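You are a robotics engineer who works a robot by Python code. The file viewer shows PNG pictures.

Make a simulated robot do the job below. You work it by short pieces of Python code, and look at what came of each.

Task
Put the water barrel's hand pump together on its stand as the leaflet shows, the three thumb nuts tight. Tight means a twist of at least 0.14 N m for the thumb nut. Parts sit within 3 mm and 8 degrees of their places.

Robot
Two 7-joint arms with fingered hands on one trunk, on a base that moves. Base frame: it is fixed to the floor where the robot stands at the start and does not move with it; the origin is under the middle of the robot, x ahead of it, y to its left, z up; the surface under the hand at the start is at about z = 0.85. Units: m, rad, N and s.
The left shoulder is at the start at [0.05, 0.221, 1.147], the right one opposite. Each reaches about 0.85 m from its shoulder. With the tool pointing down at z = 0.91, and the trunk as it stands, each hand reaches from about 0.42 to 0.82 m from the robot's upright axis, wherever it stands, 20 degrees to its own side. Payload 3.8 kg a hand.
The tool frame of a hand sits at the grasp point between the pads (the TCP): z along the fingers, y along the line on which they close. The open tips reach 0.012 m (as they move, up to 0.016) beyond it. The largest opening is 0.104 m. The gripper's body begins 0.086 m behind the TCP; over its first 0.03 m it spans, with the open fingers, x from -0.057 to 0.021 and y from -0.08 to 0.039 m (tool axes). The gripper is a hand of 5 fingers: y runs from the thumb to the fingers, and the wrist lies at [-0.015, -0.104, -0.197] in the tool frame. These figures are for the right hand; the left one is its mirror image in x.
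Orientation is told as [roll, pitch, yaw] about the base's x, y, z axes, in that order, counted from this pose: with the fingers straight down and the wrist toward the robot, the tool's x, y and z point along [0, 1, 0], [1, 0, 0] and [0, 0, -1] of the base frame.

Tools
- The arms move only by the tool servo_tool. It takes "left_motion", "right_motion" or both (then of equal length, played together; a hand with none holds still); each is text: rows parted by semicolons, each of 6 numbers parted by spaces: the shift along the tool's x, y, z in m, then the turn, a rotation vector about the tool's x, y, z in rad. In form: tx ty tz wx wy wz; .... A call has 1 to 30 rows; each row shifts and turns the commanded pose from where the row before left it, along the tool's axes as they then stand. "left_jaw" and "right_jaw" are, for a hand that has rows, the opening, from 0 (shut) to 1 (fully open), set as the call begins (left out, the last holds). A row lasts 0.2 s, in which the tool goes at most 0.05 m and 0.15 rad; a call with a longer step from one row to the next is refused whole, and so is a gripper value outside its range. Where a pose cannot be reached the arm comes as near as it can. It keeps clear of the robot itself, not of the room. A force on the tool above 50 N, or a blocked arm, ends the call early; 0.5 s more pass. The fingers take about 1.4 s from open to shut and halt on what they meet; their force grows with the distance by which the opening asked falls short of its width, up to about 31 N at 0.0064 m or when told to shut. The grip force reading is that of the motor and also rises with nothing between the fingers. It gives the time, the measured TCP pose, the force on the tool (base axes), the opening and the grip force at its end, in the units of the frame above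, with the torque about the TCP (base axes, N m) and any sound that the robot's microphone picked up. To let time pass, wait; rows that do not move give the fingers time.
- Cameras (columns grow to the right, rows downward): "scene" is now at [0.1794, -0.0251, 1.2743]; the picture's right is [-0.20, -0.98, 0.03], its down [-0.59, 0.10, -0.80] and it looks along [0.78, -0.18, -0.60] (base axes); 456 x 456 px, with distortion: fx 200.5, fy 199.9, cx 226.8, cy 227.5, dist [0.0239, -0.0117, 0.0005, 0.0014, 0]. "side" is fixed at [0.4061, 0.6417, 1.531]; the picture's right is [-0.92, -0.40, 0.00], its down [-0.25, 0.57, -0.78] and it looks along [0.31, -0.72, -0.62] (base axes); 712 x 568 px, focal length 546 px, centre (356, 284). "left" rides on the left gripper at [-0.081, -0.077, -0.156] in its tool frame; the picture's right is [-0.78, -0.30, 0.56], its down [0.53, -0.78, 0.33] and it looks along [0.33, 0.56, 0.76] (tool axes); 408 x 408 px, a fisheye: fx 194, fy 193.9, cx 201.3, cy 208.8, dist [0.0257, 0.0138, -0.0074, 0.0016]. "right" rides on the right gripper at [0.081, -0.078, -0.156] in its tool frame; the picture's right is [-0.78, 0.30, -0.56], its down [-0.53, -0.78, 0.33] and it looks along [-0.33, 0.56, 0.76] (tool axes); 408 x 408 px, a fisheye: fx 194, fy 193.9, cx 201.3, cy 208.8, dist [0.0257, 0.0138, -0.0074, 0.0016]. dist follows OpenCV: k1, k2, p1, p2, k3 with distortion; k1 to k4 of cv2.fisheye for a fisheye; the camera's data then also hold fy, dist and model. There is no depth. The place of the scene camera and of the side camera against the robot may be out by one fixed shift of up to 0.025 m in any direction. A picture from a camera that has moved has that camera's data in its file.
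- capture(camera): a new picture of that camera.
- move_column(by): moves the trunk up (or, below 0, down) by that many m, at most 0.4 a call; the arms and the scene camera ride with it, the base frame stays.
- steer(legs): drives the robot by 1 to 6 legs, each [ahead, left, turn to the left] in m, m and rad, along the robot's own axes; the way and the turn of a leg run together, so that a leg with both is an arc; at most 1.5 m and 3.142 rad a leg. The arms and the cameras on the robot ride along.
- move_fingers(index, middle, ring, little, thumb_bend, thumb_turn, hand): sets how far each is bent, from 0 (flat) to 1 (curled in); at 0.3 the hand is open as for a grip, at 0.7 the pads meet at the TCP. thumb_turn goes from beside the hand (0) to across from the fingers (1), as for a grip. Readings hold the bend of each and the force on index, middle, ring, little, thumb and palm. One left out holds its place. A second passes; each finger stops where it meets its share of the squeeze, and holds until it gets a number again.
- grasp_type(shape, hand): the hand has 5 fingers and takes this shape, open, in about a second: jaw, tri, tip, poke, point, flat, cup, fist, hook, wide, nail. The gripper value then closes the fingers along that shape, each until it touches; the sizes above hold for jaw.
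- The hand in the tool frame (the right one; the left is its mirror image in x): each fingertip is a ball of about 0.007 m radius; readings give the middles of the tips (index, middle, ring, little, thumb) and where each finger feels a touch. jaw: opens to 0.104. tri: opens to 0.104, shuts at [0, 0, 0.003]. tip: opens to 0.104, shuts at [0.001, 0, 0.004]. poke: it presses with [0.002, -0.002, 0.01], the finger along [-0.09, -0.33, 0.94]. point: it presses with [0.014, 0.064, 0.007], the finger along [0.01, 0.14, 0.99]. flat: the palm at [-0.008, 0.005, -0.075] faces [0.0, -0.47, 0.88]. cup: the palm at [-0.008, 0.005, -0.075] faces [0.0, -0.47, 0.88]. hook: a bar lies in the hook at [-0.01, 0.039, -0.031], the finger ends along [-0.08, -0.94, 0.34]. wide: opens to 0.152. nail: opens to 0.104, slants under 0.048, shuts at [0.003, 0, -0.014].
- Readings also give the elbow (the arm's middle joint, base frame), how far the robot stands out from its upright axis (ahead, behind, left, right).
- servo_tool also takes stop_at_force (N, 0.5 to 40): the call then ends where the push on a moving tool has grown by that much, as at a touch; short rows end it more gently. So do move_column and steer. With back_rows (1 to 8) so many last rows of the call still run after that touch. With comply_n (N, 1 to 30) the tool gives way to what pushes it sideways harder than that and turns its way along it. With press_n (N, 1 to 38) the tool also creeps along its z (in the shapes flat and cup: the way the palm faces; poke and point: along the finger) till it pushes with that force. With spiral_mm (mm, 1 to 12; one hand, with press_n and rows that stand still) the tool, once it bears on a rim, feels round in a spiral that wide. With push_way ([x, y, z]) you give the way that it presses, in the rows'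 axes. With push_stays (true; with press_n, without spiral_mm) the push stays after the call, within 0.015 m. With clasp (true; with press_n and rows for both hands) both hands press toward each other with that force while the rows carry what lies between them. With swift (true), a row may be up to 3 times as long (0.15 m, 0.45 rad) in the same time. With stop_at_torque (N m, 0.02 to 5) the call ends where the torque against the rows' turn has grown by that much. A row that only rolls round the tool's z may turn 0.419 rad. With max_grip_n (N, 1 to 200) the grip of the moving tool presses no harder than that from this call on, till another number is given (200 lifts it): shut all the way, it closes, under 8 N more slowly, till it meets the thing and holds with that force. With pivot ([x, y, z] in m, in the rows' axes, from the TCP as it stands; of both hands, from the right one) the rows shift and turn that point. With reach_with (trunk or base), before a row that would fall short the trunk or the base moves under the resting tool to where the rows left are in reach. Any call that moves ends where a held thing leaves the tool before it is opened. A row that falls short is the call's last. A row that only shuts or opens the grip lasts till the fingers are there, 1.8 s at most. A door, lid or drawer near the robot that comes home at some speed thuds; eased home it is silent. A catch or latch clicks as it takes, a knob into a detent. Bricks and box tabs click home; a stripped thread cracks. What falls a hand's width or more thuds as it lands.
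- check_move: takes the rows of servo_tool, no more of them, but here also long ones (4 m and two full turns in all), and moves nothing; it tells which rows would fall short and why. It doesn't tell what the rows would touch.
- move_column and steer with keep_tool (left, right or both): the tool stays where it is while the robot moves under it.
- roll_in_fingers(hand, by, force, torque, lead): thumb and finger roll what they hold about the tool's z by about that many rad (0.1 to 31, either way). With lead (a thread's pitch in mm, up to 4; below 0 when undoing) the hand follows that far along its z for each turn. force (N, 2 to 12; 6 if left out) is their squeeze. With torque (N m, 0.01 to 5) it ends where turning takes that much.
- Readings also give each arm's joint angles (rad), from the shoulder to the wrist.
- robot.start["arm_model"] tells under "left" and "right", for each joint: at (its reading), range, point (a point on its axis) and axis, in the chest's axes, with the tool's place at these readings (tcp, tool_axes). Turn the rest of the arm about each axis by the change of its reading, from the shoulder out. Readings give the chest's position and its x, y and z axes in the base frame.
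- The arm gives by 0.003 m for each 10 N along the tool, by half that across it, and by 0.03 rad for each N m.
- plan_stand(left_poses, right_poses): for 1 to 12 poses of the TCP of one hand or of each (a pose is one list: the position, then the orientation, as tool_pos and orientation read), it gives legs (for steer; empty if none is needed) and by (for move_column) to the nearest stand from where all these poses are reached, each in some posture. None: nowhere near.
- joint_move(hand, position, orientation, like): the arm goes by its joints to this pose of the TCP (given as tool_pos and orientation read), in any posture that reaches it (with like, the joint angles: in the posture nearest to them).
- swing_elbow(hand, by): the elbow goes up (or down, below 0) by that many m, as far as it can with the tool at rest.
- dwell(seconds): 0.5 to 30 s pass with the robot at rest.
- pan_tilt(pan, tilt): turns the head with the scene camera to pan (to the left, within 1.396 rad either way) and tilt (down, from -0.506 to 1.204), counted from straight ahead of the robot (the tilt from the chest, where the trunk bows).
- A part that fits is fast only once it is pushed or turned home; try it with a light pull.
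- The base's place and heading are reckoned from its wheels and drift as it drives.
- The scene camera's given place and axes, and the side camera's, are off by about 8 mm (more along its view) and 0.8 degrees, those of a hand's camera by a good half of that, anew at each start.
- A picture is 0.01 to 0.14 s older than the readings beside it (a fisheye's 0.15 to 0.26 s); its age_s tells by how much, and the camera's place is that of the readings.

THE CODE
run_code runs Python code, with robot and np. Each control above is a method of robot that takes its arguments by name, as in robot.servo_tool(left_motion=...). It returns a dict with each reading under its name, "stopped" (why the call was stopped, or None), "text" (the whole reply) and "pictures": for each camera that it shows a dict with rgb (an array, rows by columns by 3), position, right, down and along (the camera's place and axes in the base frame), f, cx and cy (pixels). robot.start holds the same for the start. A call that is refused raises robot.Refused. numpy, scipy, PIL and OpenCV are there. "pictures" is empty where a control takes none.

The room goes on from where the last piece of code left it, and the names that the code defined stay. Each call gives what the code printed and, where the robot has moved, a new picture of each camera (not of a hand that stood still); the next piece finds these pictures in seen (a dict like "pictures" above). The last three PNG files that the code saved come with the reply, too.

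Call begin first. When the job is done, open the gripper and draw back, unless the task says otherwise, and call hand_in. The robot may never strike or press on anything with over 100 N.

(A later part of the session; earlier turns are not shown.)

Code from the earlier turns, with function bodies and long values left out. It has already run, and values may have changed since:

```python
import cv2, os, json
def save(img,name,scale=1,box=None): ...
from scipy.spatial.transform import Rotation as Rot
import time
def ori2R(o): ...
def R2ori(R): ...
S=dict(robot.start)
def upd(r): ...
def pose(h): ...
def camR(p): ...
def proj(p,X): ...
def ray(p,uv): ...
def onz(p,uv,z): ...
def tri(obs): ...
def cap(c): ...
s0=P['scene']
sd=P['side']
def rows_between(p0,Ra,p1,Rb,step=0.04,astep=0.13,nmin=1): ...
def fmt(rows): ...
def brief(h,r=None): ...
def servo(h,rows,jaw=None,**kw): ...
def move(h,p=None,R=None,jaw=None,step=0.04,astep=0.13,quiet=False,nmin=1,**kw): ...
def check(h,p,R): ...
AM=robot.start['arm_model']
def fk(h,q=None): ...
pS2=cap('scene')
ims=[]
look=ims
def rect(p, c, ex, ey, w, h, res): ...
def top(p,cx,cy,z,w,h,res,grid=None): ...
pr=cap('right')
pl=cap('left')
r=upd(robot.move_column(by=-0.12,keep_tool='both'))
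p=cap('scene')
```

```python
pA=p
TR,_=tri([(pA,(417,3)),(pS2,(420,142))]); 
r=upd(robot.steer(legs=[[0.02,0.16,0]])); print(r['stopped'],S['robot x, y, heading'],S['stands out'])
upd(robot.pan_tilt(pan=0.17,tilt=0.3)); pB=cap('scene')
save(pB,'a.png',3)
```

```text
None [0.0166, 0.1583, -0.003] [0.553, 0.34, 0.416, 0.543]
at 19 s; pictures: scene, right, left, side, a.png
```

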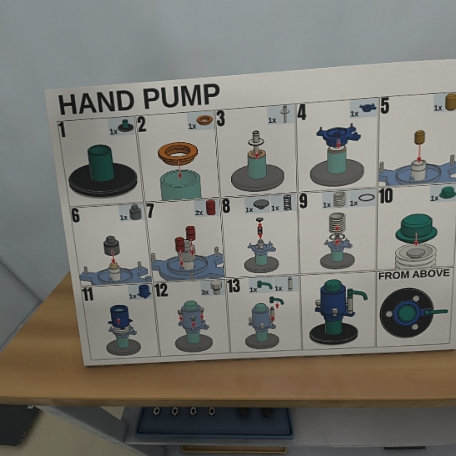

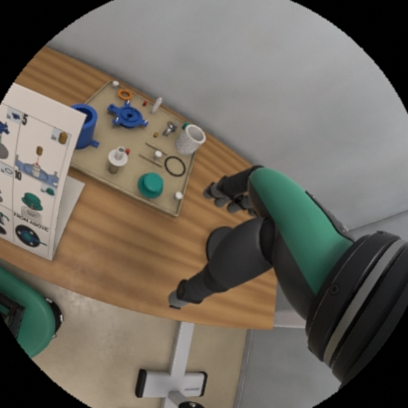

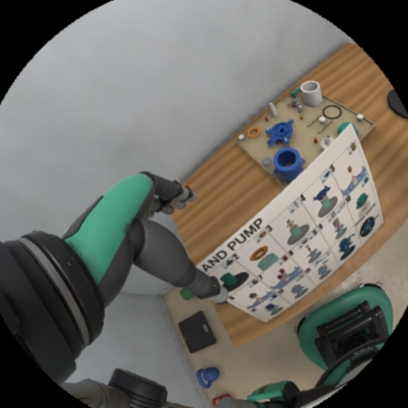

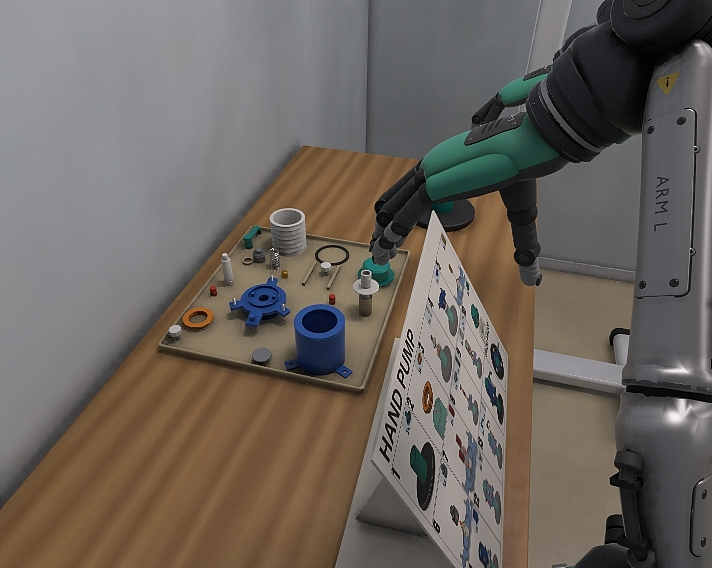

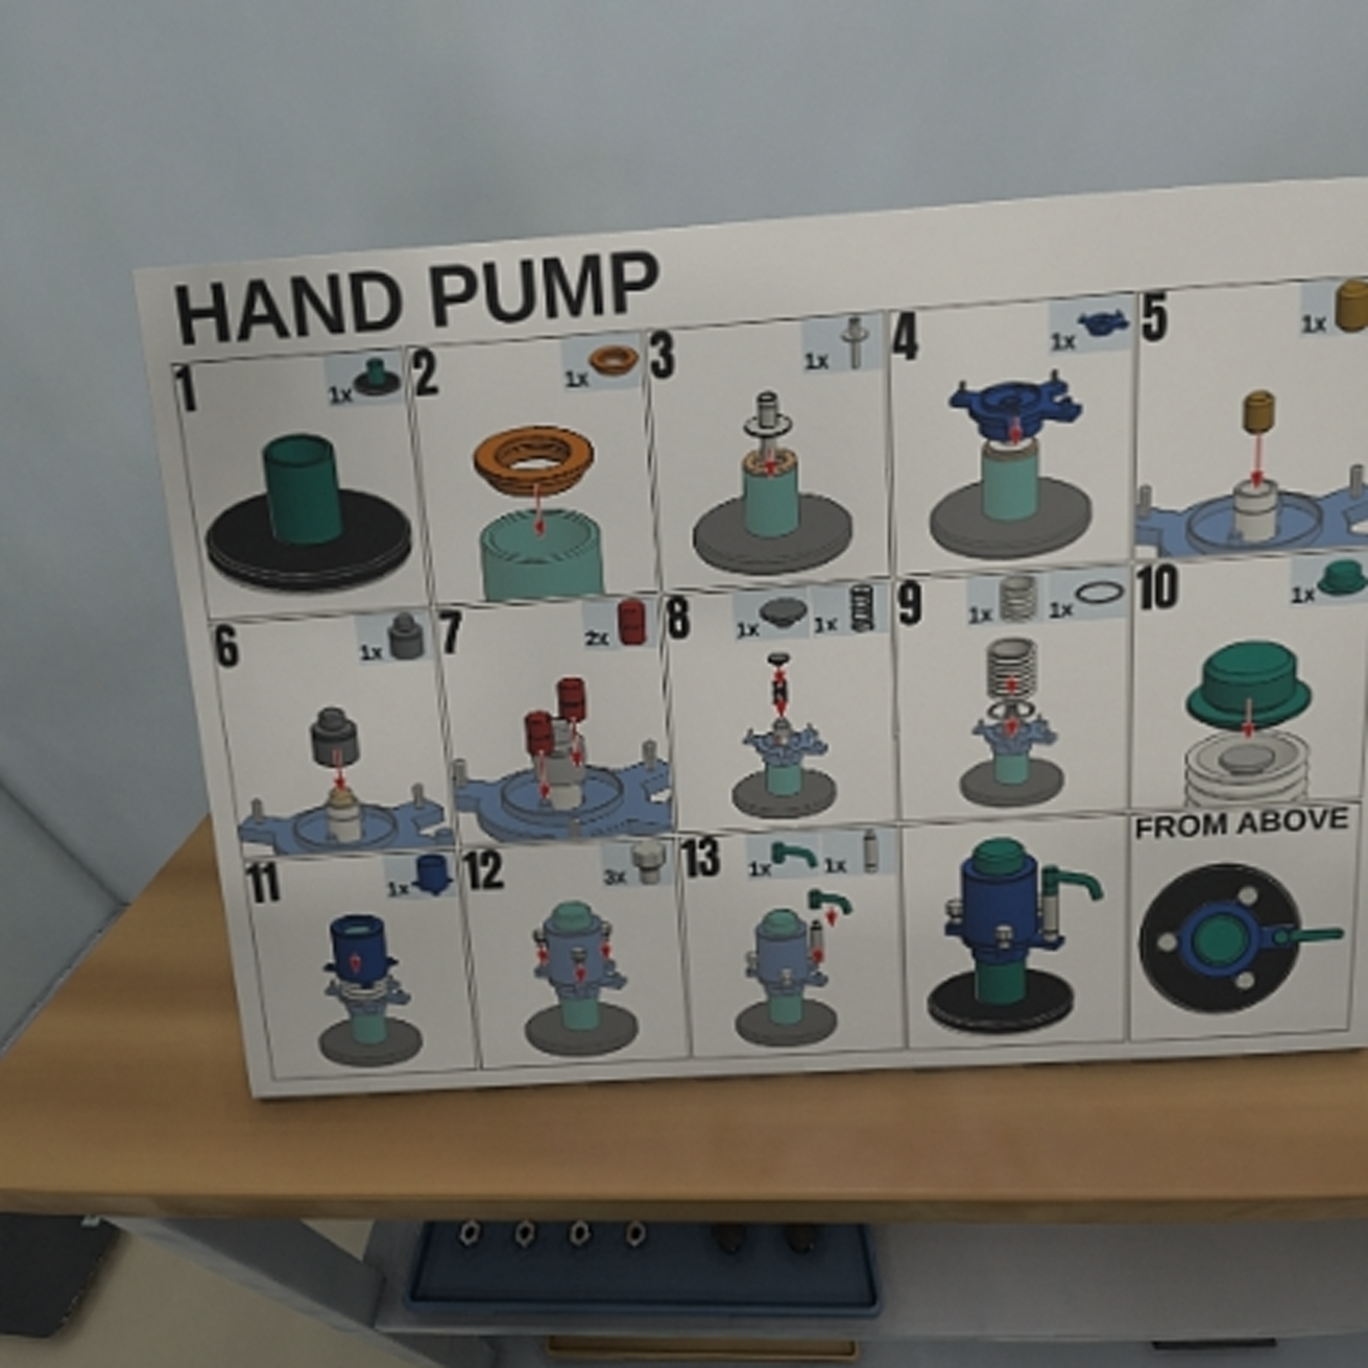

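```python
lf=[pB]
for pan,tilt in [(-0.3,0.3),(-0.25,0.0),(0.6,0.3),(0.65,0.05),(0.2,-0.1),(0.5,0.6),(-0.2,0.6),(0.0,0.1),(0.35,0.15),(-0.45,0.15),(0.8,0.3)]:
    upd(robot.pan_tilt(pan=pan,tilt=tilt)); lf.append(cap('scene'))
BL,e1=tri([(pB,(84.5,366)),(pA,(90.5,270))]); TL,e2=tri([(pB,(44.5,90)),(pA,(61.5,69))]); print(BL,e1,TL,e2)
BR,e=tri([(pA,(376,301)),(pS2,(365,314))]); print(BR,e,TR)
```

```text
[0.3503 0.3673 0.8821] [array([-0.2,  0.1]), array([ 0.2, -0. ])] [0.5059 0.4093 1.1385] [array([-0.6, -2. ]), array([0.6, 1.5])]
[ 0.4297 -0.0426  0.875 ] [array([-0.5, -1.4]), array([0.1, 0.9])] [ 0.574  -0.0151  1.1409]
at 34 s; pictures: scene, side
```

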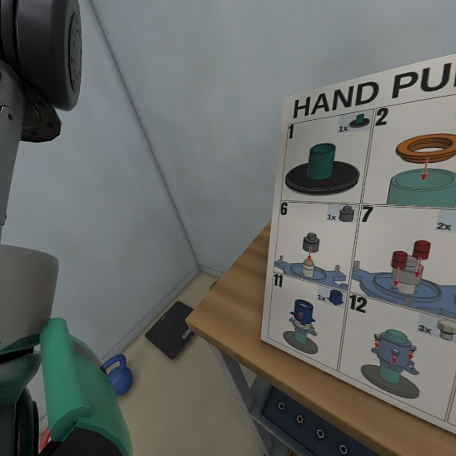

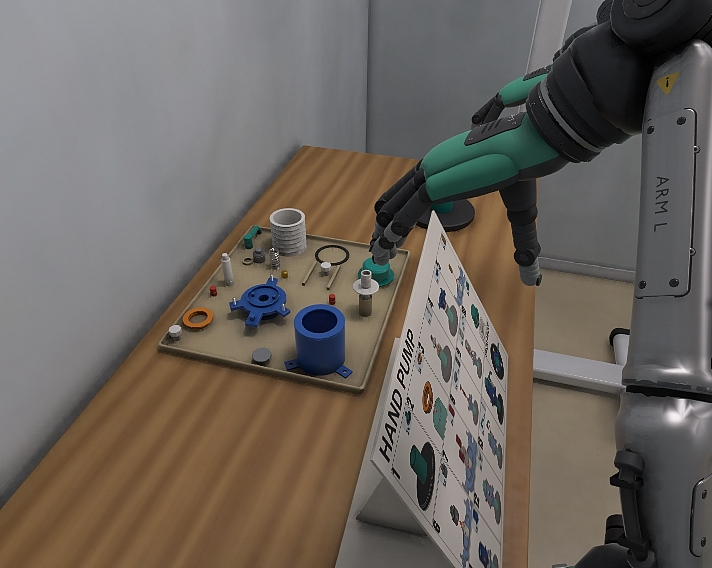

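```python
ex=((BR-BL)+(TR-TL))/2; W=np.linalg.norm(ex); ex/=W
ey=((BL-TL)+(BR-TR))/2; ey-=ex*(ey@ex); H=np.linalg.norm(ey); ey/=H
C=(BL+BR+TL+TR)/4; print(W,H,ex,ey,C)
def cell(i):
    r_,c_=divmod(i,5)
    c=C+ex*(c_-2)*W*0.193+ey*(0.015+(r_-1)*0.088)
    res=0.00022; ims=[]
    for p in lf+[pA]:
        q=np.array([c+ex*a*0.04+ey*b*0.04 for a in(-1,1) for b in(-1,1)]); uv=proj(p,q)
        if (uv<0).any() or (uv>455).any() or ((q-p['position'])@p['along']<0.05).any(): continue
        area=abs(np.linalg.det(np.array([uv[1]-uv[0],uv[2]-uv[0]])))
        ims.append((area,rect(p,c,ex,ey,0.1,0.1,res).astype(np.float32)))
    ims.sort(key=lambda a:-a[0]); ref=ims[0][1]; g0=cv2.cvtColor(ref,cv2.COLOR_RGB2GRAY); acc=ref.copy(); n=1
    for a,im in ims[1:5]:
        g=cv2.cvtColor(im,cv2.COLOR_RGB2GRAY); Wm=np.eye(3,dtype=np.float32)
        try:
            m=((g>5)).astype(np.uint8)
            for bl in (31,5):
                cc,Wm=cv2.findTransformECC(g0,g,Wm,cv2.MOTION_HOMOGRAPHY,(3,60,1e-5),m,bl)
            if cc<0.85: continue
            w=cv2.warpPerspective(im,Wm,g.shape[::-1],flags=cv2.INTER_CUBIC+cv2.WARP_INVERSE_MAP)
            w=np.where(w.sum(2,keepdims=True)<5,acc/n,w); acc+=w; n+=1
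        except Exception as e: pass
    out=acc/n; out=out+1.2*(out-cv2.GaussianBlur(out,(0,0),3.5))
    return np.clip(out*1.35,0,255).astype(np.uint8)
cells=[cell(i) for i in range(15)]
save(np.vstack([np.hstack(cells[0:3]),np.hstack(cells[3:6])]),'a.png')
save(np.vstack([np.hstack(cells[6:9]),np.hstack(cells[9:12])]),'b.png')
save(np.hstack(cells[12:15]),'c.png')
```

```text
0.42367343566521165 0.3029859488503123 [ 0.1741 -0.9847 -0.0055] [-0.5003 -0.0836 -0.8618] [0.465  0.1797 1.0091]
at 34 s; pictures: a.png, b.png, c.png
```

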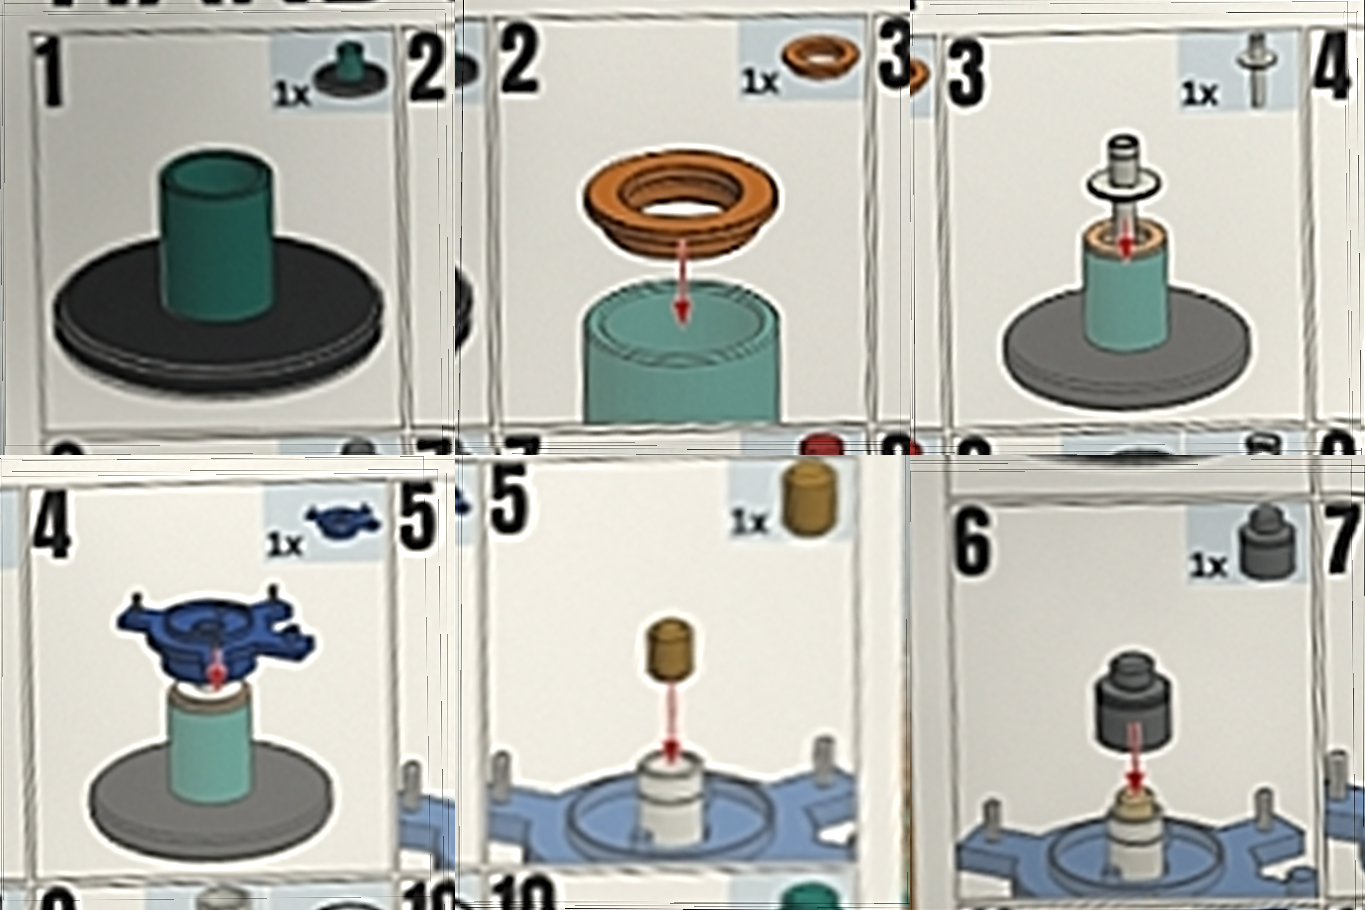

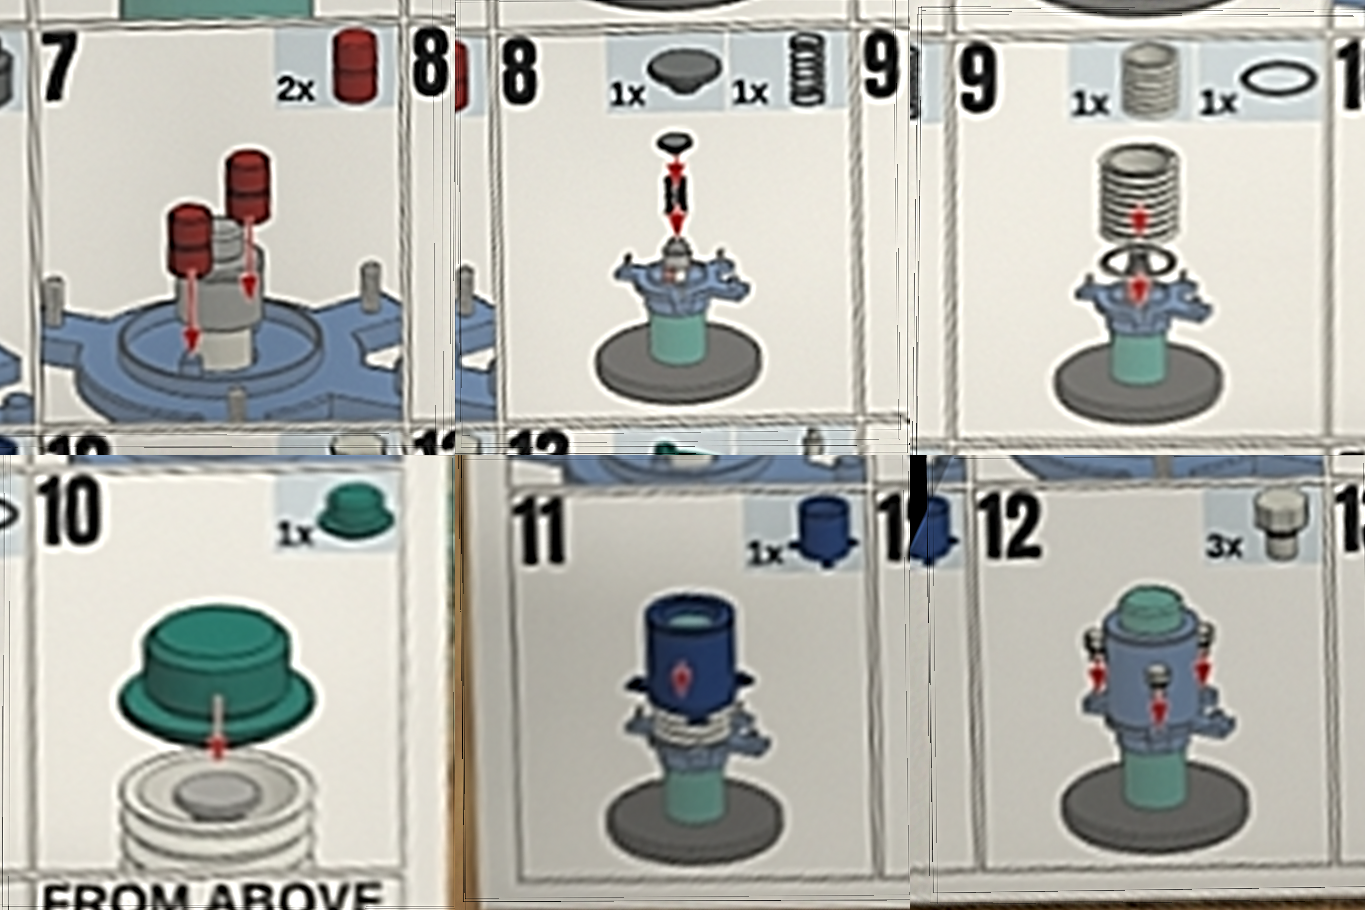

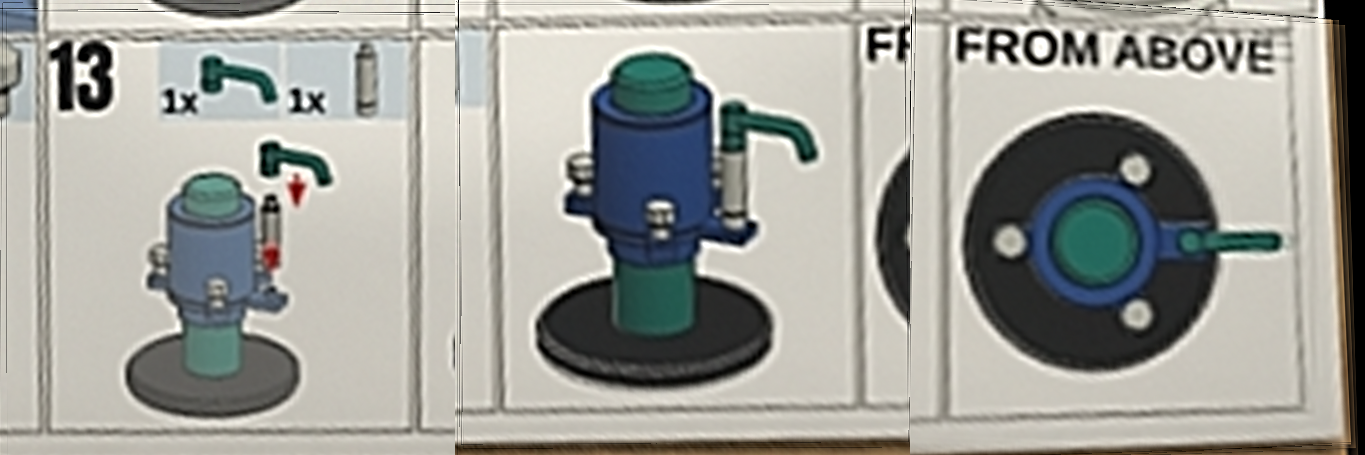

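```python
r=upd(robot.move_column(by=0.12,keep_tool='both')); print(r['stopped'],S['chest position'],S['trunk travel left (down, up)'])
for yaw in (0,0.3,0.6):
    for ps in ([[0.965,0.125,0.885,0,0,yaw]],[[0.965,0.125,0.885,0,0,yaw],[0.653,-0.43,1.1,0,0,yaw-0.6]],[[1.0,-0.16,0.885,0,0,yaw],[0.653,-0.43,1.1,0,0,0]]):
        print(yaw,robot.plan_stand(right_poses=ps)['text'])
print(S['robot x, y, heading'])
```

```text
None [0.0316, 0.1603, 1.1499] [-0.225, 0.232]
0 legs: [[0.075, -0.3, 0.0], [0.0, 0.0, 1.571]]
by: -0.1
0 legs: [[0.075, -0.3, 0.0], [0.0, 0.0, 1.571]]
by: -0.1
0 legs: [[0.075, -0.375, 0.0], [0.0, 0.0, 1.047]]
by: -0.1
0.3 legs: [[0.075, -0.3, 0.0], [0.0, 0.0, 1.571]]
by: -0.1
0.3 legs: [[0.075, -0.3, 0.0], [0.0, 0.0, 1.571]]
by: 0.0
0.3 legs: [[0.075, -0.375, 0.0], [0.0, 0.0, 1.047]]
by: -0.1
0.6 legs: [[0.075, -0.3, 0.0], [0.0, 0.0, 1.571]]
by: -0.1
0.6 legs: [[0.075, -0.3, 0.0], [0.0, 0.0, 1.571]]
by: -0.1
0.6 legs: None
by: None
[0.0233, 0.1576, -0.002]
at 37 s; pictures: scene, side
```

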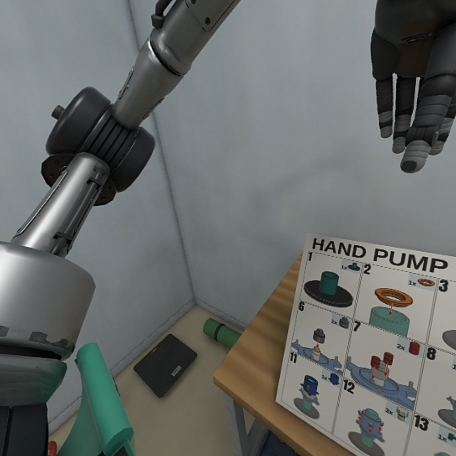

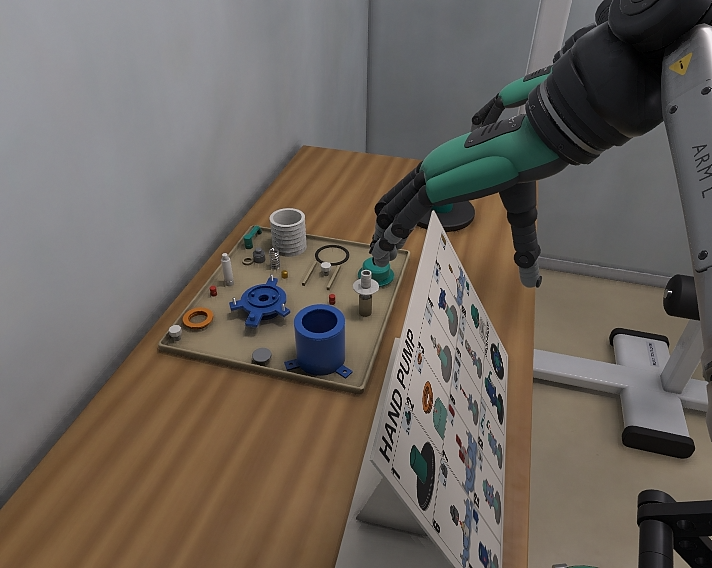

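```python
from scipy.optimize import least_squares
TH=np.radians(8.6); U=np.array([np.cos(TH),np.sin(TH),0]); V=np.array([-np.sin(TH),np.cos(TH),0]); Z=np.array([0,0,1.])
def uv2(u,v,z=0): return U*u+V*v+Z*z
def touv(p): p=np.asarray(p,float); return np.array([p[...,0]*U[0]+p[...,1]*U[1],p[...,0]*V[0]+p[...,1]*V[1]]).T
def Rz(a): return Rot.from_euler('z',a).as_matrix()
def rod(a,t):
    K=np.array([[0,-a[2],a[1]],[a[2],0,-a[0]],[-a[1],a[0],0]]); return np.eye(3)+np.sin(t)*K+(1-np.cos(t))*K@K
_ax={h:[np.array(a)/np.linalg.norm(a) for a in AM[h]['axis']] for h in AM}
def fkc(h,q,c0,Cm):
    m=AM[h]; R=np.eye(3); t=np.zeros(3); pts=[]
    for i in range(7):
        c=np.array(m['point'][i]); pts.append(R@c+t); Ri=rod(_ax[h][i],q[i]-m['at'][i]); t=t+R@(c-Ri@c); R=R@Ri
    pts.append(R@np.array(m['tcp'])+t)
    return np.array(pts)@Cm.T+c0, Cm@R@np.array(m['tool_axes']).T
def chest(bx,by,hd,h):
    pit=0.141-1.51*h; x=0.0107-0.43*h; z=1.154+1.125*h
    return np.array([bx,by,0])+Rz(hd)@np.array([x,0,z]), Rz(hd)@Rot.from_euler('y',pit).as_matrix()
def chest_now(): return np.array(S['chest position']),np.array(S['chest axes']).T
BOARD=dict(c=C.copy(),ex=ex.copy(),ey=ey.copy(),W=W,H=H)
def dboard(X):
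    d=X-BOARD['c']; a=d@BOARD['ex']; b=d@BOARD['ey']; n=d@np.cross(BOARD['ex'],BOARD['ey'])
    return np.sqrt(np.maximum(abs(a)-BOARD['W']/2,0)**2+np.maximum(abs(b)-BOARD['H']/2,0)**2+n**2)
def spheres(h,pts,R):
    sx=1 if h=='right' else -1
    L=[(pts[1]+(pts[3]-pts[1])*s,0.05) for s in np.linspace(0,1,6)]+[(pts[3],0.07)]+[(pts[3]+(pts[5]-pts[3])*s,0.045) for s in np.linspace(0.1,1,8)]+[(pts[5],0.06),(pts[6],0.05)]
    for o,r in [((0.081,-0.078,-0.165),0.028),((-0.015,-0.02,-0.1),0.045),((-0.015,0.03,-0.06),0.04),((0,-0.05,-0.05),0.02)]:
        L.append((pts[7]+R@(np.array(o)*[sx,1,1]),r))
    return np.array([a for a,b in L]),np.array([b for a,b in L])
def clear(h,pts,R):
    X,r=spheres(h,pts,R); return (dboard(X)-r)
def ik(h,p,R,c0,Cm,q0=None,wc=0.3,marg=0.04):
    m=AM[h]; lo,hi=np.array(m['range']).T
    q0=np.clip(np.array(m['at'] if q0 is None else q0,float),lo+0.021,hi-0.021)
    def f(q):
        pts,Rq=fkc(h,q,c0,Cm)
        return np.r_[pts[7]-p,0.2*Rot.from_matrix(Rq@R.T).as_rotvec(),wc*0.1*np.minimum(clear(h,pts,Rq)-marg,0),0.0005*(q-q0)]
    s=least_squares(f,q0,bounds=(lo+0.02,hi-0.02),max_nfev=40,ftol=1e-5,xtol=1e-5)
    pts,Rq=fkc(h,s.x,c0,Cm); e=np.linalg.norm(f(s.x)[:6])
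    return s.x,e,clear(h,pts,Rq).min(),pts
parts=dict(nut1=(0.955,0.133,0.885),gasket=(0.945,0.085,0.87),red1=(0.963,0.012,0.87),spout=(0.985,-0.15,0.88),base=(0.86,0.015,0.89),disc=(0.795,0.125,0.87),housing=(0.70,0.08,0.93),tube=(0.68,-0.055,0.95),stand=(0.653,-0.43,1.0),standhi=(0.653,-0.43,1.15))
t0=time.time()
for hd,u,v,hh in [(0,0.14,-0.15,-0.12),(30,0.095,-0.15,-0.1),(45,0.085,-0.2,-0.1),(60,0.085,-0.25,-0.08)]:
    b=uv2(u,v); c0,Cm=chest(b[0],b[1],TH+np.radians(hd),hh); print('heading',hd,'shoulder',touv(fkc('right',AM['right']['at'],c0,Cm)[0][1]))
    for k,pp in parts.items():
        out=[]
        for yaw in (-30,0,30,60,90,120):
            if (k[:5]=='stand')!=(yaw<0) and yaw in(-30,120): continue
            q,e,cl,pts=ik('right',np.array(pp),ori2R([0,0,TH+np.radians(yaw)]),c0,Cm)
            out.append('%d:e%2.0f c%3.0f'%(yaw,e*1000,cl*1000))
        print('  %-8s'%k,' | '.join(out))
print(time.time()-t0)
```

```text
heading 0 shoulder [ 0.24  -0.371]
  nut1     0:e209 c157 | 30:e196 c154 | 60:e200 c164 | 90:e218 c186 | 120:e246 c222
  gasket   0:e171 c170 | 30:e158 c168 | 60:e163 c178 | 90:e183 c202 | 120:e213 c239
  red1     0:e131 c201 | 30:e120 c199 | 60:e129 c212 | 90:e153 c239 | 120:e186 c274
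  spout    0:e54 c275 | 30:e52 c277 | 60:e72 c293 | 90:e105 c293 | 120:e140 c293
  base     0:e91 c136 | 30:e74 c133 | 60:e78 c150 | 90:e101 c186 | 120:e134 c226
  disc     0:e151 c 86 | 30:e130 c 79 | 60:e127 c 88 | 90:e141 c117 | 120:e169 c159
  housing  0:e107 c  6 | 30:e80 c -4 | 60:e71 c 12 | 90:e83 c 62 | 120:e111 c101
  tube     0:e15 c -7 | 30:e 0 c -6 | 60:e 0 c 53 | 90:e 0 c106 | 120:e27 c100
  stand    -30:e 0 c285 | 0:e 0 c293 | 30:e 0 c293 | 60:e 0 c293 | 90:e 0 c293
  standhi  -30:e 0 c293 | 0:e 0 c293 | 30:e 0 c293 | 60:e 0 c293 | 90:e 0 c293
heading 30 shoulder [ 0.285  -0.2955]
  nut1     0:e40 c115 | 30:e30 c121 | 60:e44 c122 | 90:e74 c122 | 120:e110 c122
  gasket   0:e10 c121 | 30:e 2 c122 | 60:e19 c122 | 90:e51 c123 | 120:e87 c122
  red1     0:e 0 c133 | 30:e 0 c153 | 60:e 9 c124 | 90:e44 c124 | 120:e78 c101
  spout    0:e 0 c214 | 30:e 0 c212 | 60:e 9 c173 | 90:e46 c173 | 120:e78 c163
  base     0:e 0 c103 | 30:e 0 c150 | 60:e 0 c169 | 90:e 0 c176 | 120:e17 c121
  disc     0:e 0 c 47 | 30:e 0 c 62 | 60:e 0 c108 | 90:e 0 c123 | 120:e21 c121
  housing  0:e 0 c-25 | 30:e 0 c -6 | 60:e 0 c 18 | 90:e 0 c 41 | 120:e 0 c 89
  tube     0:e 0 c -0 | 30:e 0 c -6 | 60:e 0 c 52 | 90:e 0 c106 | 120:e 0 c107
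  stand    -30:e 0 c219 | 0:e 0 c219 | 30:e 0 c219 | 60:e 0 c219 | 90:e 0 c219
  standhi  -30:e 0 c219 | 0:e 0 c219 | 30:e 0 c219 | 60:e 0 c219 | 90:e 6 c219
heading 45 shoulder [ 0.3062 -0.2914]
  nut1     0:e 0 c 49 | 30:e 0 c 61 | 60:e16 c 54 | 90:e50 c 60 | 120:e86 c 58
  gasket   0:e 0 c 94 | 30:e 0 c126 | 60:e 0 c 97 | 90:e31 c 78 | 120:e67 c 75
  red1     0:e 0 c142 | 30:e 0 c169 | 60:e 0 c146 | 90:e29 c110 | 120:e64 c104
  spout    0:e 0 c198 | 30:e 0 c197 | 60:e 0 c178 | 90:e32 c169 | 120:e65 c163
  base     0:e 0 c117 | 30:e 0 c159 | 60:e 0 c169 | 90:e 0 c189 | 120:e 0 c104
  disc     0:e 0 c 39 | 30:e 0 c 72 | 60:e 0 c116 | 90:e 0 c128 | 120:e 0 c 94
  housing  0:e 0 c-25 | 30:e 0 c -6 | 60:e 0 c 18 | 90:e 0 c 41 | 120:e 0 c 89
  tube     0:e 0 c -0 | 30:e 0 c -6 | 60:e 0 c 52 | 90:e 0 c106 | 120:e 0 c107
  stand    -30:e 0 c204 | 0:e 0 c204 | 30:e 0 c204 | 60:e 0 c204 | 90:e 0 c204
  standhi  -30:e 0 c204 | 0:e 0 c204 | 30:e 0 c204 | 60:e 0 c204 | 90:e16 c204
heading 60 shoulder [ 0.3181 -0.2882]
  nut1     0:e 0 c 44 | 30:e 0 c 82 | 60:e 7 c 50 | 90:e41 c 59 | 120:e77 c 57
  gasket   0:e 0 c108 | 30:e 0 c144 | 60:e 0 c126 | 90:e22 c 78 | 120:e58 c 74
  red1     0:e 0 c166 | 30:e 0 c175 | 60:e 0 c155 | 90:e20 c109 | 120:e55 c103
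  spout    0:e 0 c198 | 30:e 0 c198 | 60:e 0 c194 | 90:e24 c167 | 120:e56 c161
  base     0:e 0 c128 | 30:e 0 c161 | 60:e 0 c169 | 90:e 0 c181 | 120:e 0 c134
  disc     0:e 0 c 48 | 30:e 0 c 86 | 60:e 0 c125 | 90:e 0 c146 | 120:e 0 c109
  housing  0:e 0 c-25 | 30:e 0 c -6 | 60:e 0 c 18 | 90:e 0 c 41 | 120:e 0 c 89
  tube     0:e 0 c -0 | 30:e 0 c -6 | 60:e 0 c 52 | 90:e 0 c106 | 120:e 0 c107
  stand    -30:e89 c203 | 0:e73 c203 | 30:e63 c203 | 60:e58 c203 | 90:e56 c203
  standhi  -30:e59 c203 | 0:e31 c203 | 30:e21 c203 | 60:e32 c203 | 90:e61 c203
45.12454175949097
at 37 s; pictures: none, as the robot has not moved
```

```python
def plane_of(p,a,b):
    d=ray(p,[a,b]); n=np.cross(d[0],d[1]); n/=np.linalg.norm(n); return n,n@np.array(p['position'])
pl1=[plane_of(s0,(456,222),(345,345)),plane_of(look[2],(385,0),(275,222)),plane_of(sd,(553,0),(524,165))]
A=np.array([n for n,d in pl1]); b=np.array([d for n,d in pl1])
for z in (0.1,0.5,0.9,1.3):
    s=np.linalg.lstsq(A[:,:2],b-A[:,2]*z,rcond=None); print('pole',z,s[0],touv(np.r_[s[0],0]))
print('leg feet',touv(onz(s0,(333,360),0)),touv(onz(pS2,(196,356),0)), touv(onz(look[3],(149,247),0)))
print('foot', touv(onz(seen['side'],(622,440),0.03)),touv(onz(seen['side'],(695,452),0.03)))
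print('table corner',touv(tri([(s0,(440,250)),(look[2],(326,117)),(sd,(538,176))])[0]),tri([(s0,(440,250)),(look[2],(326,117)),(sd,(538,176))]))
print('table corner L',tri([(pS2,(131,258)),(pA,(28,278))]),touv(tri([(pS2,(131,258)),(pA,(28,278))])[0]))
save(s0,'a.png',3,(150,150,456,456))
```

```text
pole 0.1 [ 0.5028 -0.7561] [ 0.384  -0.8228]
pole 0.5 [ 0.5155 -0.7846] [ 0.3924 -0.8529]
pole 0.9 [ 0.5283 -0.8131] [ 0.4008 -0.883 ]
pole 1.3 [ 0.5411 -0.8416] [ 0.4091 -0.9131]
leg feet [ 0.397  -0.8149] [0.4079 0.427 ] [0.4159 0.4199]
foot [-0.0677 -0.6842] [-0.2876 -0.695 ]
table corner [ 0.3659 -0.7855] (array([ 0.4793, -0.7219,  0.8838]), [array([-3.5,  0.8]), array([-0.1,  2.2]), array([ 0.9, -4.6])])
table corner L (array([0.3084, 0.4888, 0.8693]), [array([-0.2,  0.4]), array([ 0.4, -0.6])]) [0.378  0.4371]
at 37 s; pictures: a.png
```

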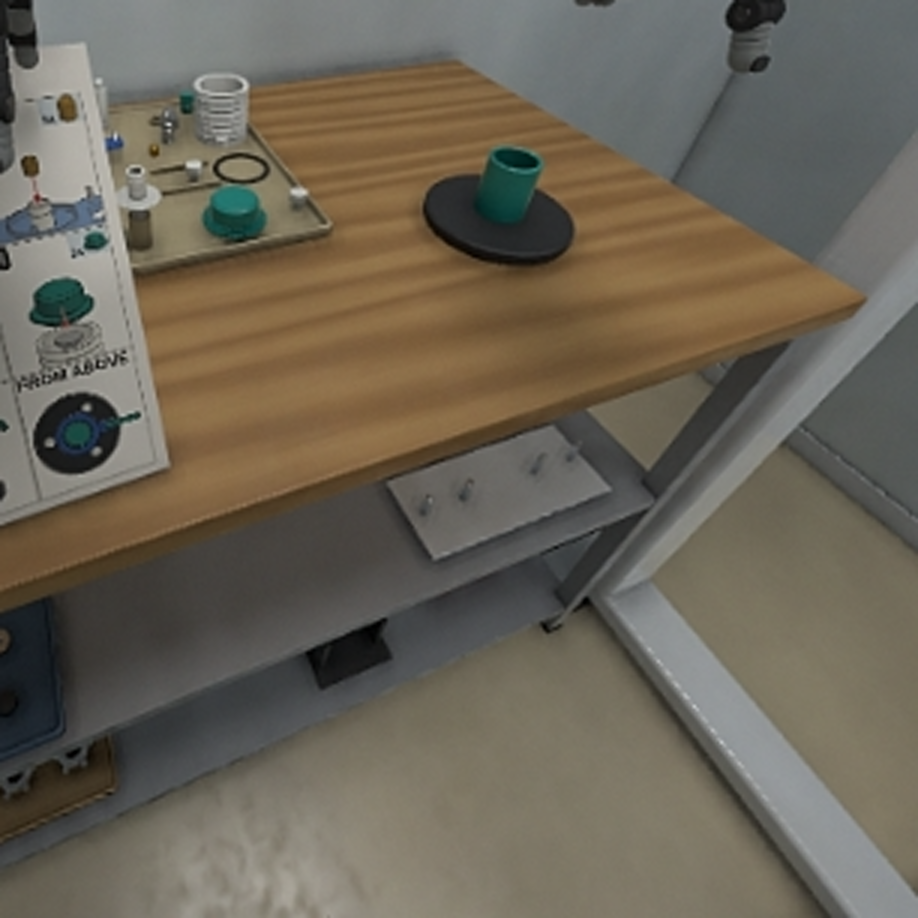

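```python
def base():
    return np.array(S['robot x, y, heading'],float)
def drive(u,v,hd_deg,**kw):
    b=base(); t=uv2(u,v); d=Rz(-b[2])@np.array([t[0]-b[0],t[1]-b[1],0]); dh=TH+np.radians(hd_deg)-b[2]
    legs=[]
    if np.hypot(d[0],d[1])>0.004: legs.append([float(d[0]),float(d[1]),0.0])
    if abs(dh)>0.01: legs.append([0.0,0.0,float(dh)])
    r=upd(robot.steer(legs=legs,**kw)); b=base(); print('base',touv(np.r_[b[:2],0]),np.degrees(b[2]-TH),r['stopped'],S['stands out']); return r
drive(0.06,-0.15,20)
b=base(); 
pl_=np.r_[b[:2],0]+Rz(b[2])@np.array([0.27,0.50,1.2]); 
print(check('left',pl_,[0,0,b[2]+0.9])['text'])
upd(robot.pan_tilt(pan=-0.6,tilt=0.55))
```

```text
base [ 0.0585 -0.1404] 19.76141085897575 None [0.553, 0.346, 0.459, 0.567]
left hand would fall short: row 7, 8, 9, 10, 11 (row 7: joint 1, 6 at its end (1 is at the shoulder); short by 0.012 m and 0.017 rad; another posture of the arm reaches the last pose; with reach_with the robot looks for a place from which the rows are in reach)
left fingertips at the last pose, as now bent (base frame): [[0.094, 0.495, 1.196], [0.078, 0.499, 1.195], [0.061, 0.503, 1.199], [0.046, 0.502, 1.218], [0.068, 0.381, 1.197]]
at 42 s; pictures: scene, right, left, side
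```

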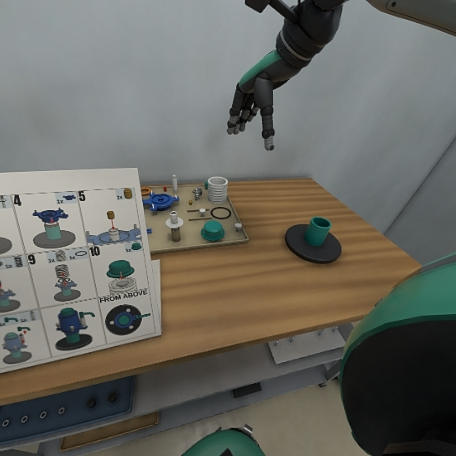

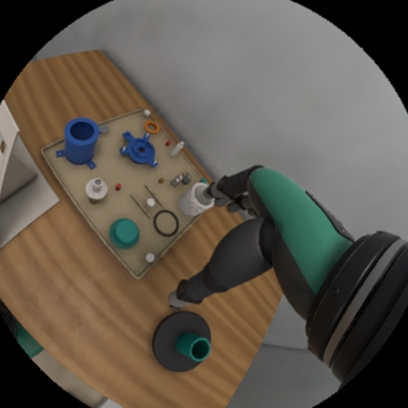

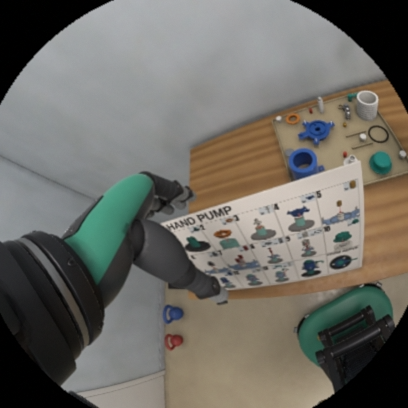

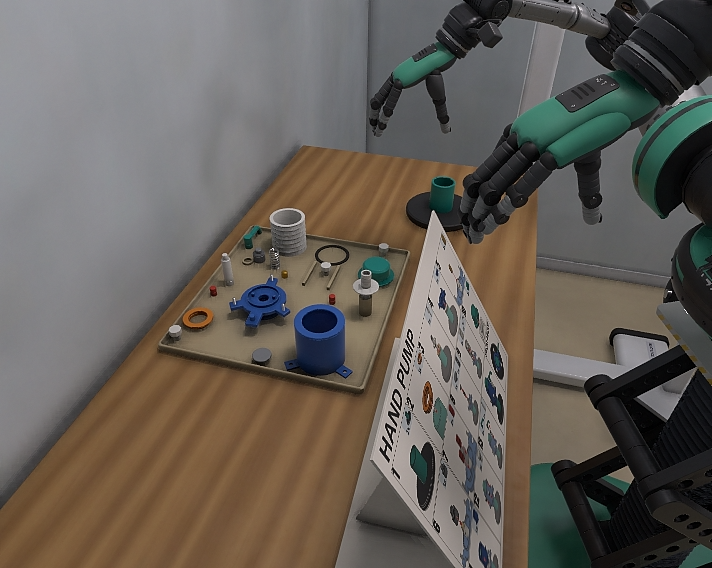

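```python
def rob(x,y,z):
    b=base(); return np.r_[b[:2],0]+Rz(b[2])@np.array([x,y,z])
b=base()
print(check('left',rob(0.33,0.45,1.12),[0,0,b[2]+0.5])['text'])
move('left',rob(0.33,0.45,1.12),[0,0,b[2]+0.5])
print(check('left',rob(0.12,0.55,0.95),[0,0,b[2]+1.1])['text'])
move('left',rob(0.12,0.55,0.95),[0,0,b[2]+1.1])
print(S['left_joint angles'],touv(fk('left')[0]),fk('left')[0][:,2])
```

```text
every row is in reach
left fingertips at the last pose, as now bent (base frame): [[0.191, 0.468, 1.116], [0.177, 0.478, 1.115], [0.164, 0.488, 1.119], [0.149, 0.494, 1.138], [0.122, 0.373, 1.117]]
left t=45 pos [0.1567, 0.4231, 1.1203] ori [0.005, 0.002, 0.997] F [-0.4, 0.6, -0.7] T [-0.01, 0.01, 0.01] w 0.1037 grip 0.1
left hand would fall short: row 5, 6, 7, 8 (row 5: joint 4 at its end (1 is at the shoulder); short by 0.036 m and 0.07 rad; the last pose is in reach with the trunk moved by 0.05 m; with reach_with the robot looks for a place from which the rows are in reach)
left fingertips at the last pose, as now bent (base frame): [[-0.074, 0.468, 0.945], [-0.091, 0.469, 0.944], [-0.108, 0.469, 0.948], [-0.123, 0.466, 0.967], [-0.077, 0.351, 0.946]]
left t=46 pos [0.0419, 0.4203, 1.0354] ori [-0.005, 0.007, 1.297] F [0.2, 0.4, -0.1] T [0.02, -0.03, -0.03] w 0.1037 grip 0.0
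[2.201, 2.431, -1.436, 2.506, 1.241, -1.682, 0.728] [[ 0.054   0.021 ]
 [ 0.0305  0.0859]
 [-0.0441  0.1197]
 [-0.2117  0.2245]
 [-0.1354  0.2744]
 [ 0.047   0.3216]
 [ 0.0607  0.3514]
 [ 0.1041  0.4087]] [1.146  1.146  1.115  1.055  1.115  1.2343 1.19   1.0363]
at 46 s; pictures: scene, left, side
```

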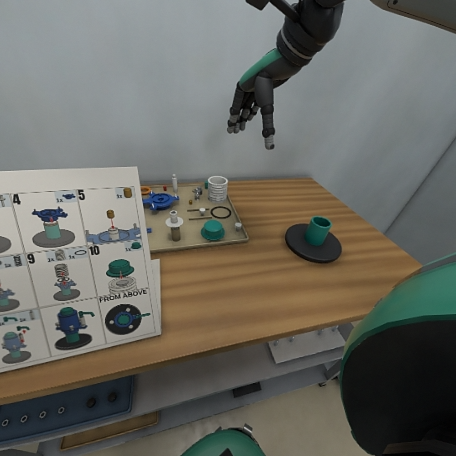

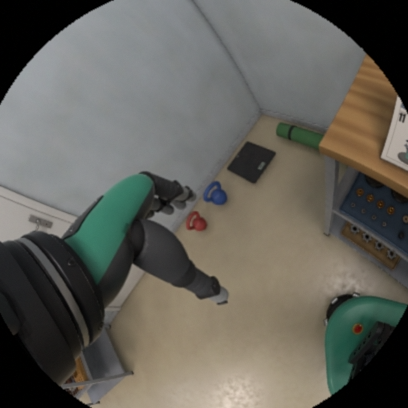

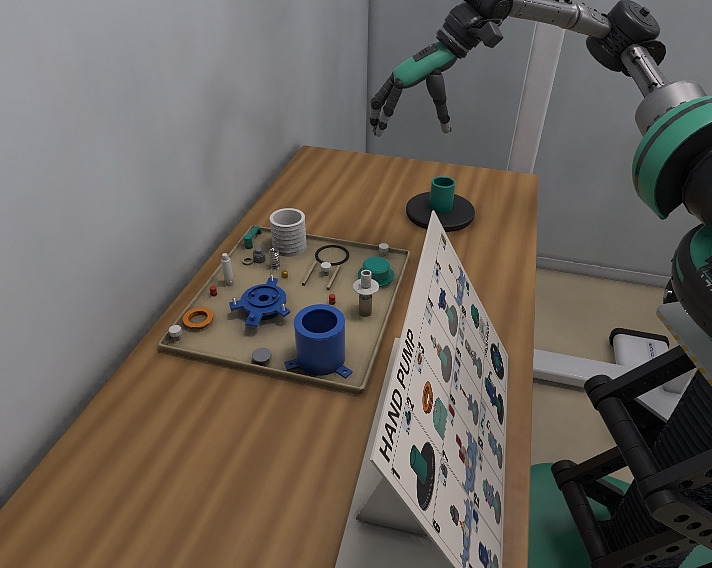

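```python
move('left',rob(0.22,0.60,1.02),[0,0,b[2]+0.8])
print(S['left_joint angles'],touv(fk('left')[0][3]))
r=upd(robot.move_column(by=-0.08)); print(r['stopped'],S['chest position'],base()); brief('right'); brief('left')
def status(h='right'):
    pts,R=fkc(h,S[h+'_joint angles'],*chest_now())
    print(h,'q',S[h+'_joint angles'],'elbow uvz',touv(pts[3]),round(pts[3][2],3),'board clr %.3f'%clear(h,pts,R).min())
status()
survey=[([0.75,-0.25,1.06],[0,0,0.5]),([0.85,-0.15,1.06],[0,0,0.5]),([0.85,-0.03,1.06],[0,0,0.7]),([0.80,-0.05,1.06],[0,0,1.3]),([0.72,-0.18,1.06],[0,0,1.4]),([0.80,-0.25,1.06],[0,0,1.0]),([0.83,-0.25,1.04],[0,0,0.0]),([0.72,-0.33,1.04],[0,0,-0.2])]
for p_,o_ in survey: print(p_,o_,check('right',p_,o_)['text'].split('\n')[0])
```

```text
left t=47 pos [-0.0152, 0.5007, 1.0154] ori [0.004, 0.0, 1.294] F [-0.2, 1.0, 0.7] T [0.0, 0.0, 0.01] w 0.1037 grip 0.0
[2.194, 2.45, -1.501, 2.218, 1.18, -1.52, 0.452] [-0.214   0.2201]
None [0.1167, -0.1091, 1.0652] [ 0.0789 -0.13    0.495 ]
right t=49 pos [0.67, -0.2202, 1.0664] ori [-0.003, -0.001, 0.496] F [-0.6, -0.2, -0.4] T [-0.02, 0.01, 0.04] w 0.1036 grip 0.1
left t=49 pos [-0.0146, 0.5015, 0.9384] ori [-0.003, 0.0, 1.292] F [1.3, -0.1, 0.0] T [0.0, -0.03, 0.02] w 0.1037 grip 0.0
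right q [0.435, 1.806, 0.339, 1.986, 1.707, -1.361, 0.492] elbow uvz [ 0.3188 -0.5804] 1.137 board clr 0.167
[0.75, -0.25, 1.06] [0, 0, 0.5] every row is in reach
[0.85, -0.15, 1.06] [0, 0, 0.5] every row is in reach
[0.85, -0.03, 1.06] [0, 0, 0.7] every row is in reach
[0.8, -0.05, 1.06] [0, 0, 1.3] every row is in reach
[0.72, -0.18, 1.06] [0, 0, 1.4] every row is in reach
[0.8, -0.25, 1.06] [0, 0, 1.0] every row is in reach
[0.83, -0.25, 1.04] [0, 0, 0.0] every row is in reach
[0.72, -0.33, 1.04] [0, 0, -0.2] every row is in reach
at 49 s; pictures: scene, right, left, side
```

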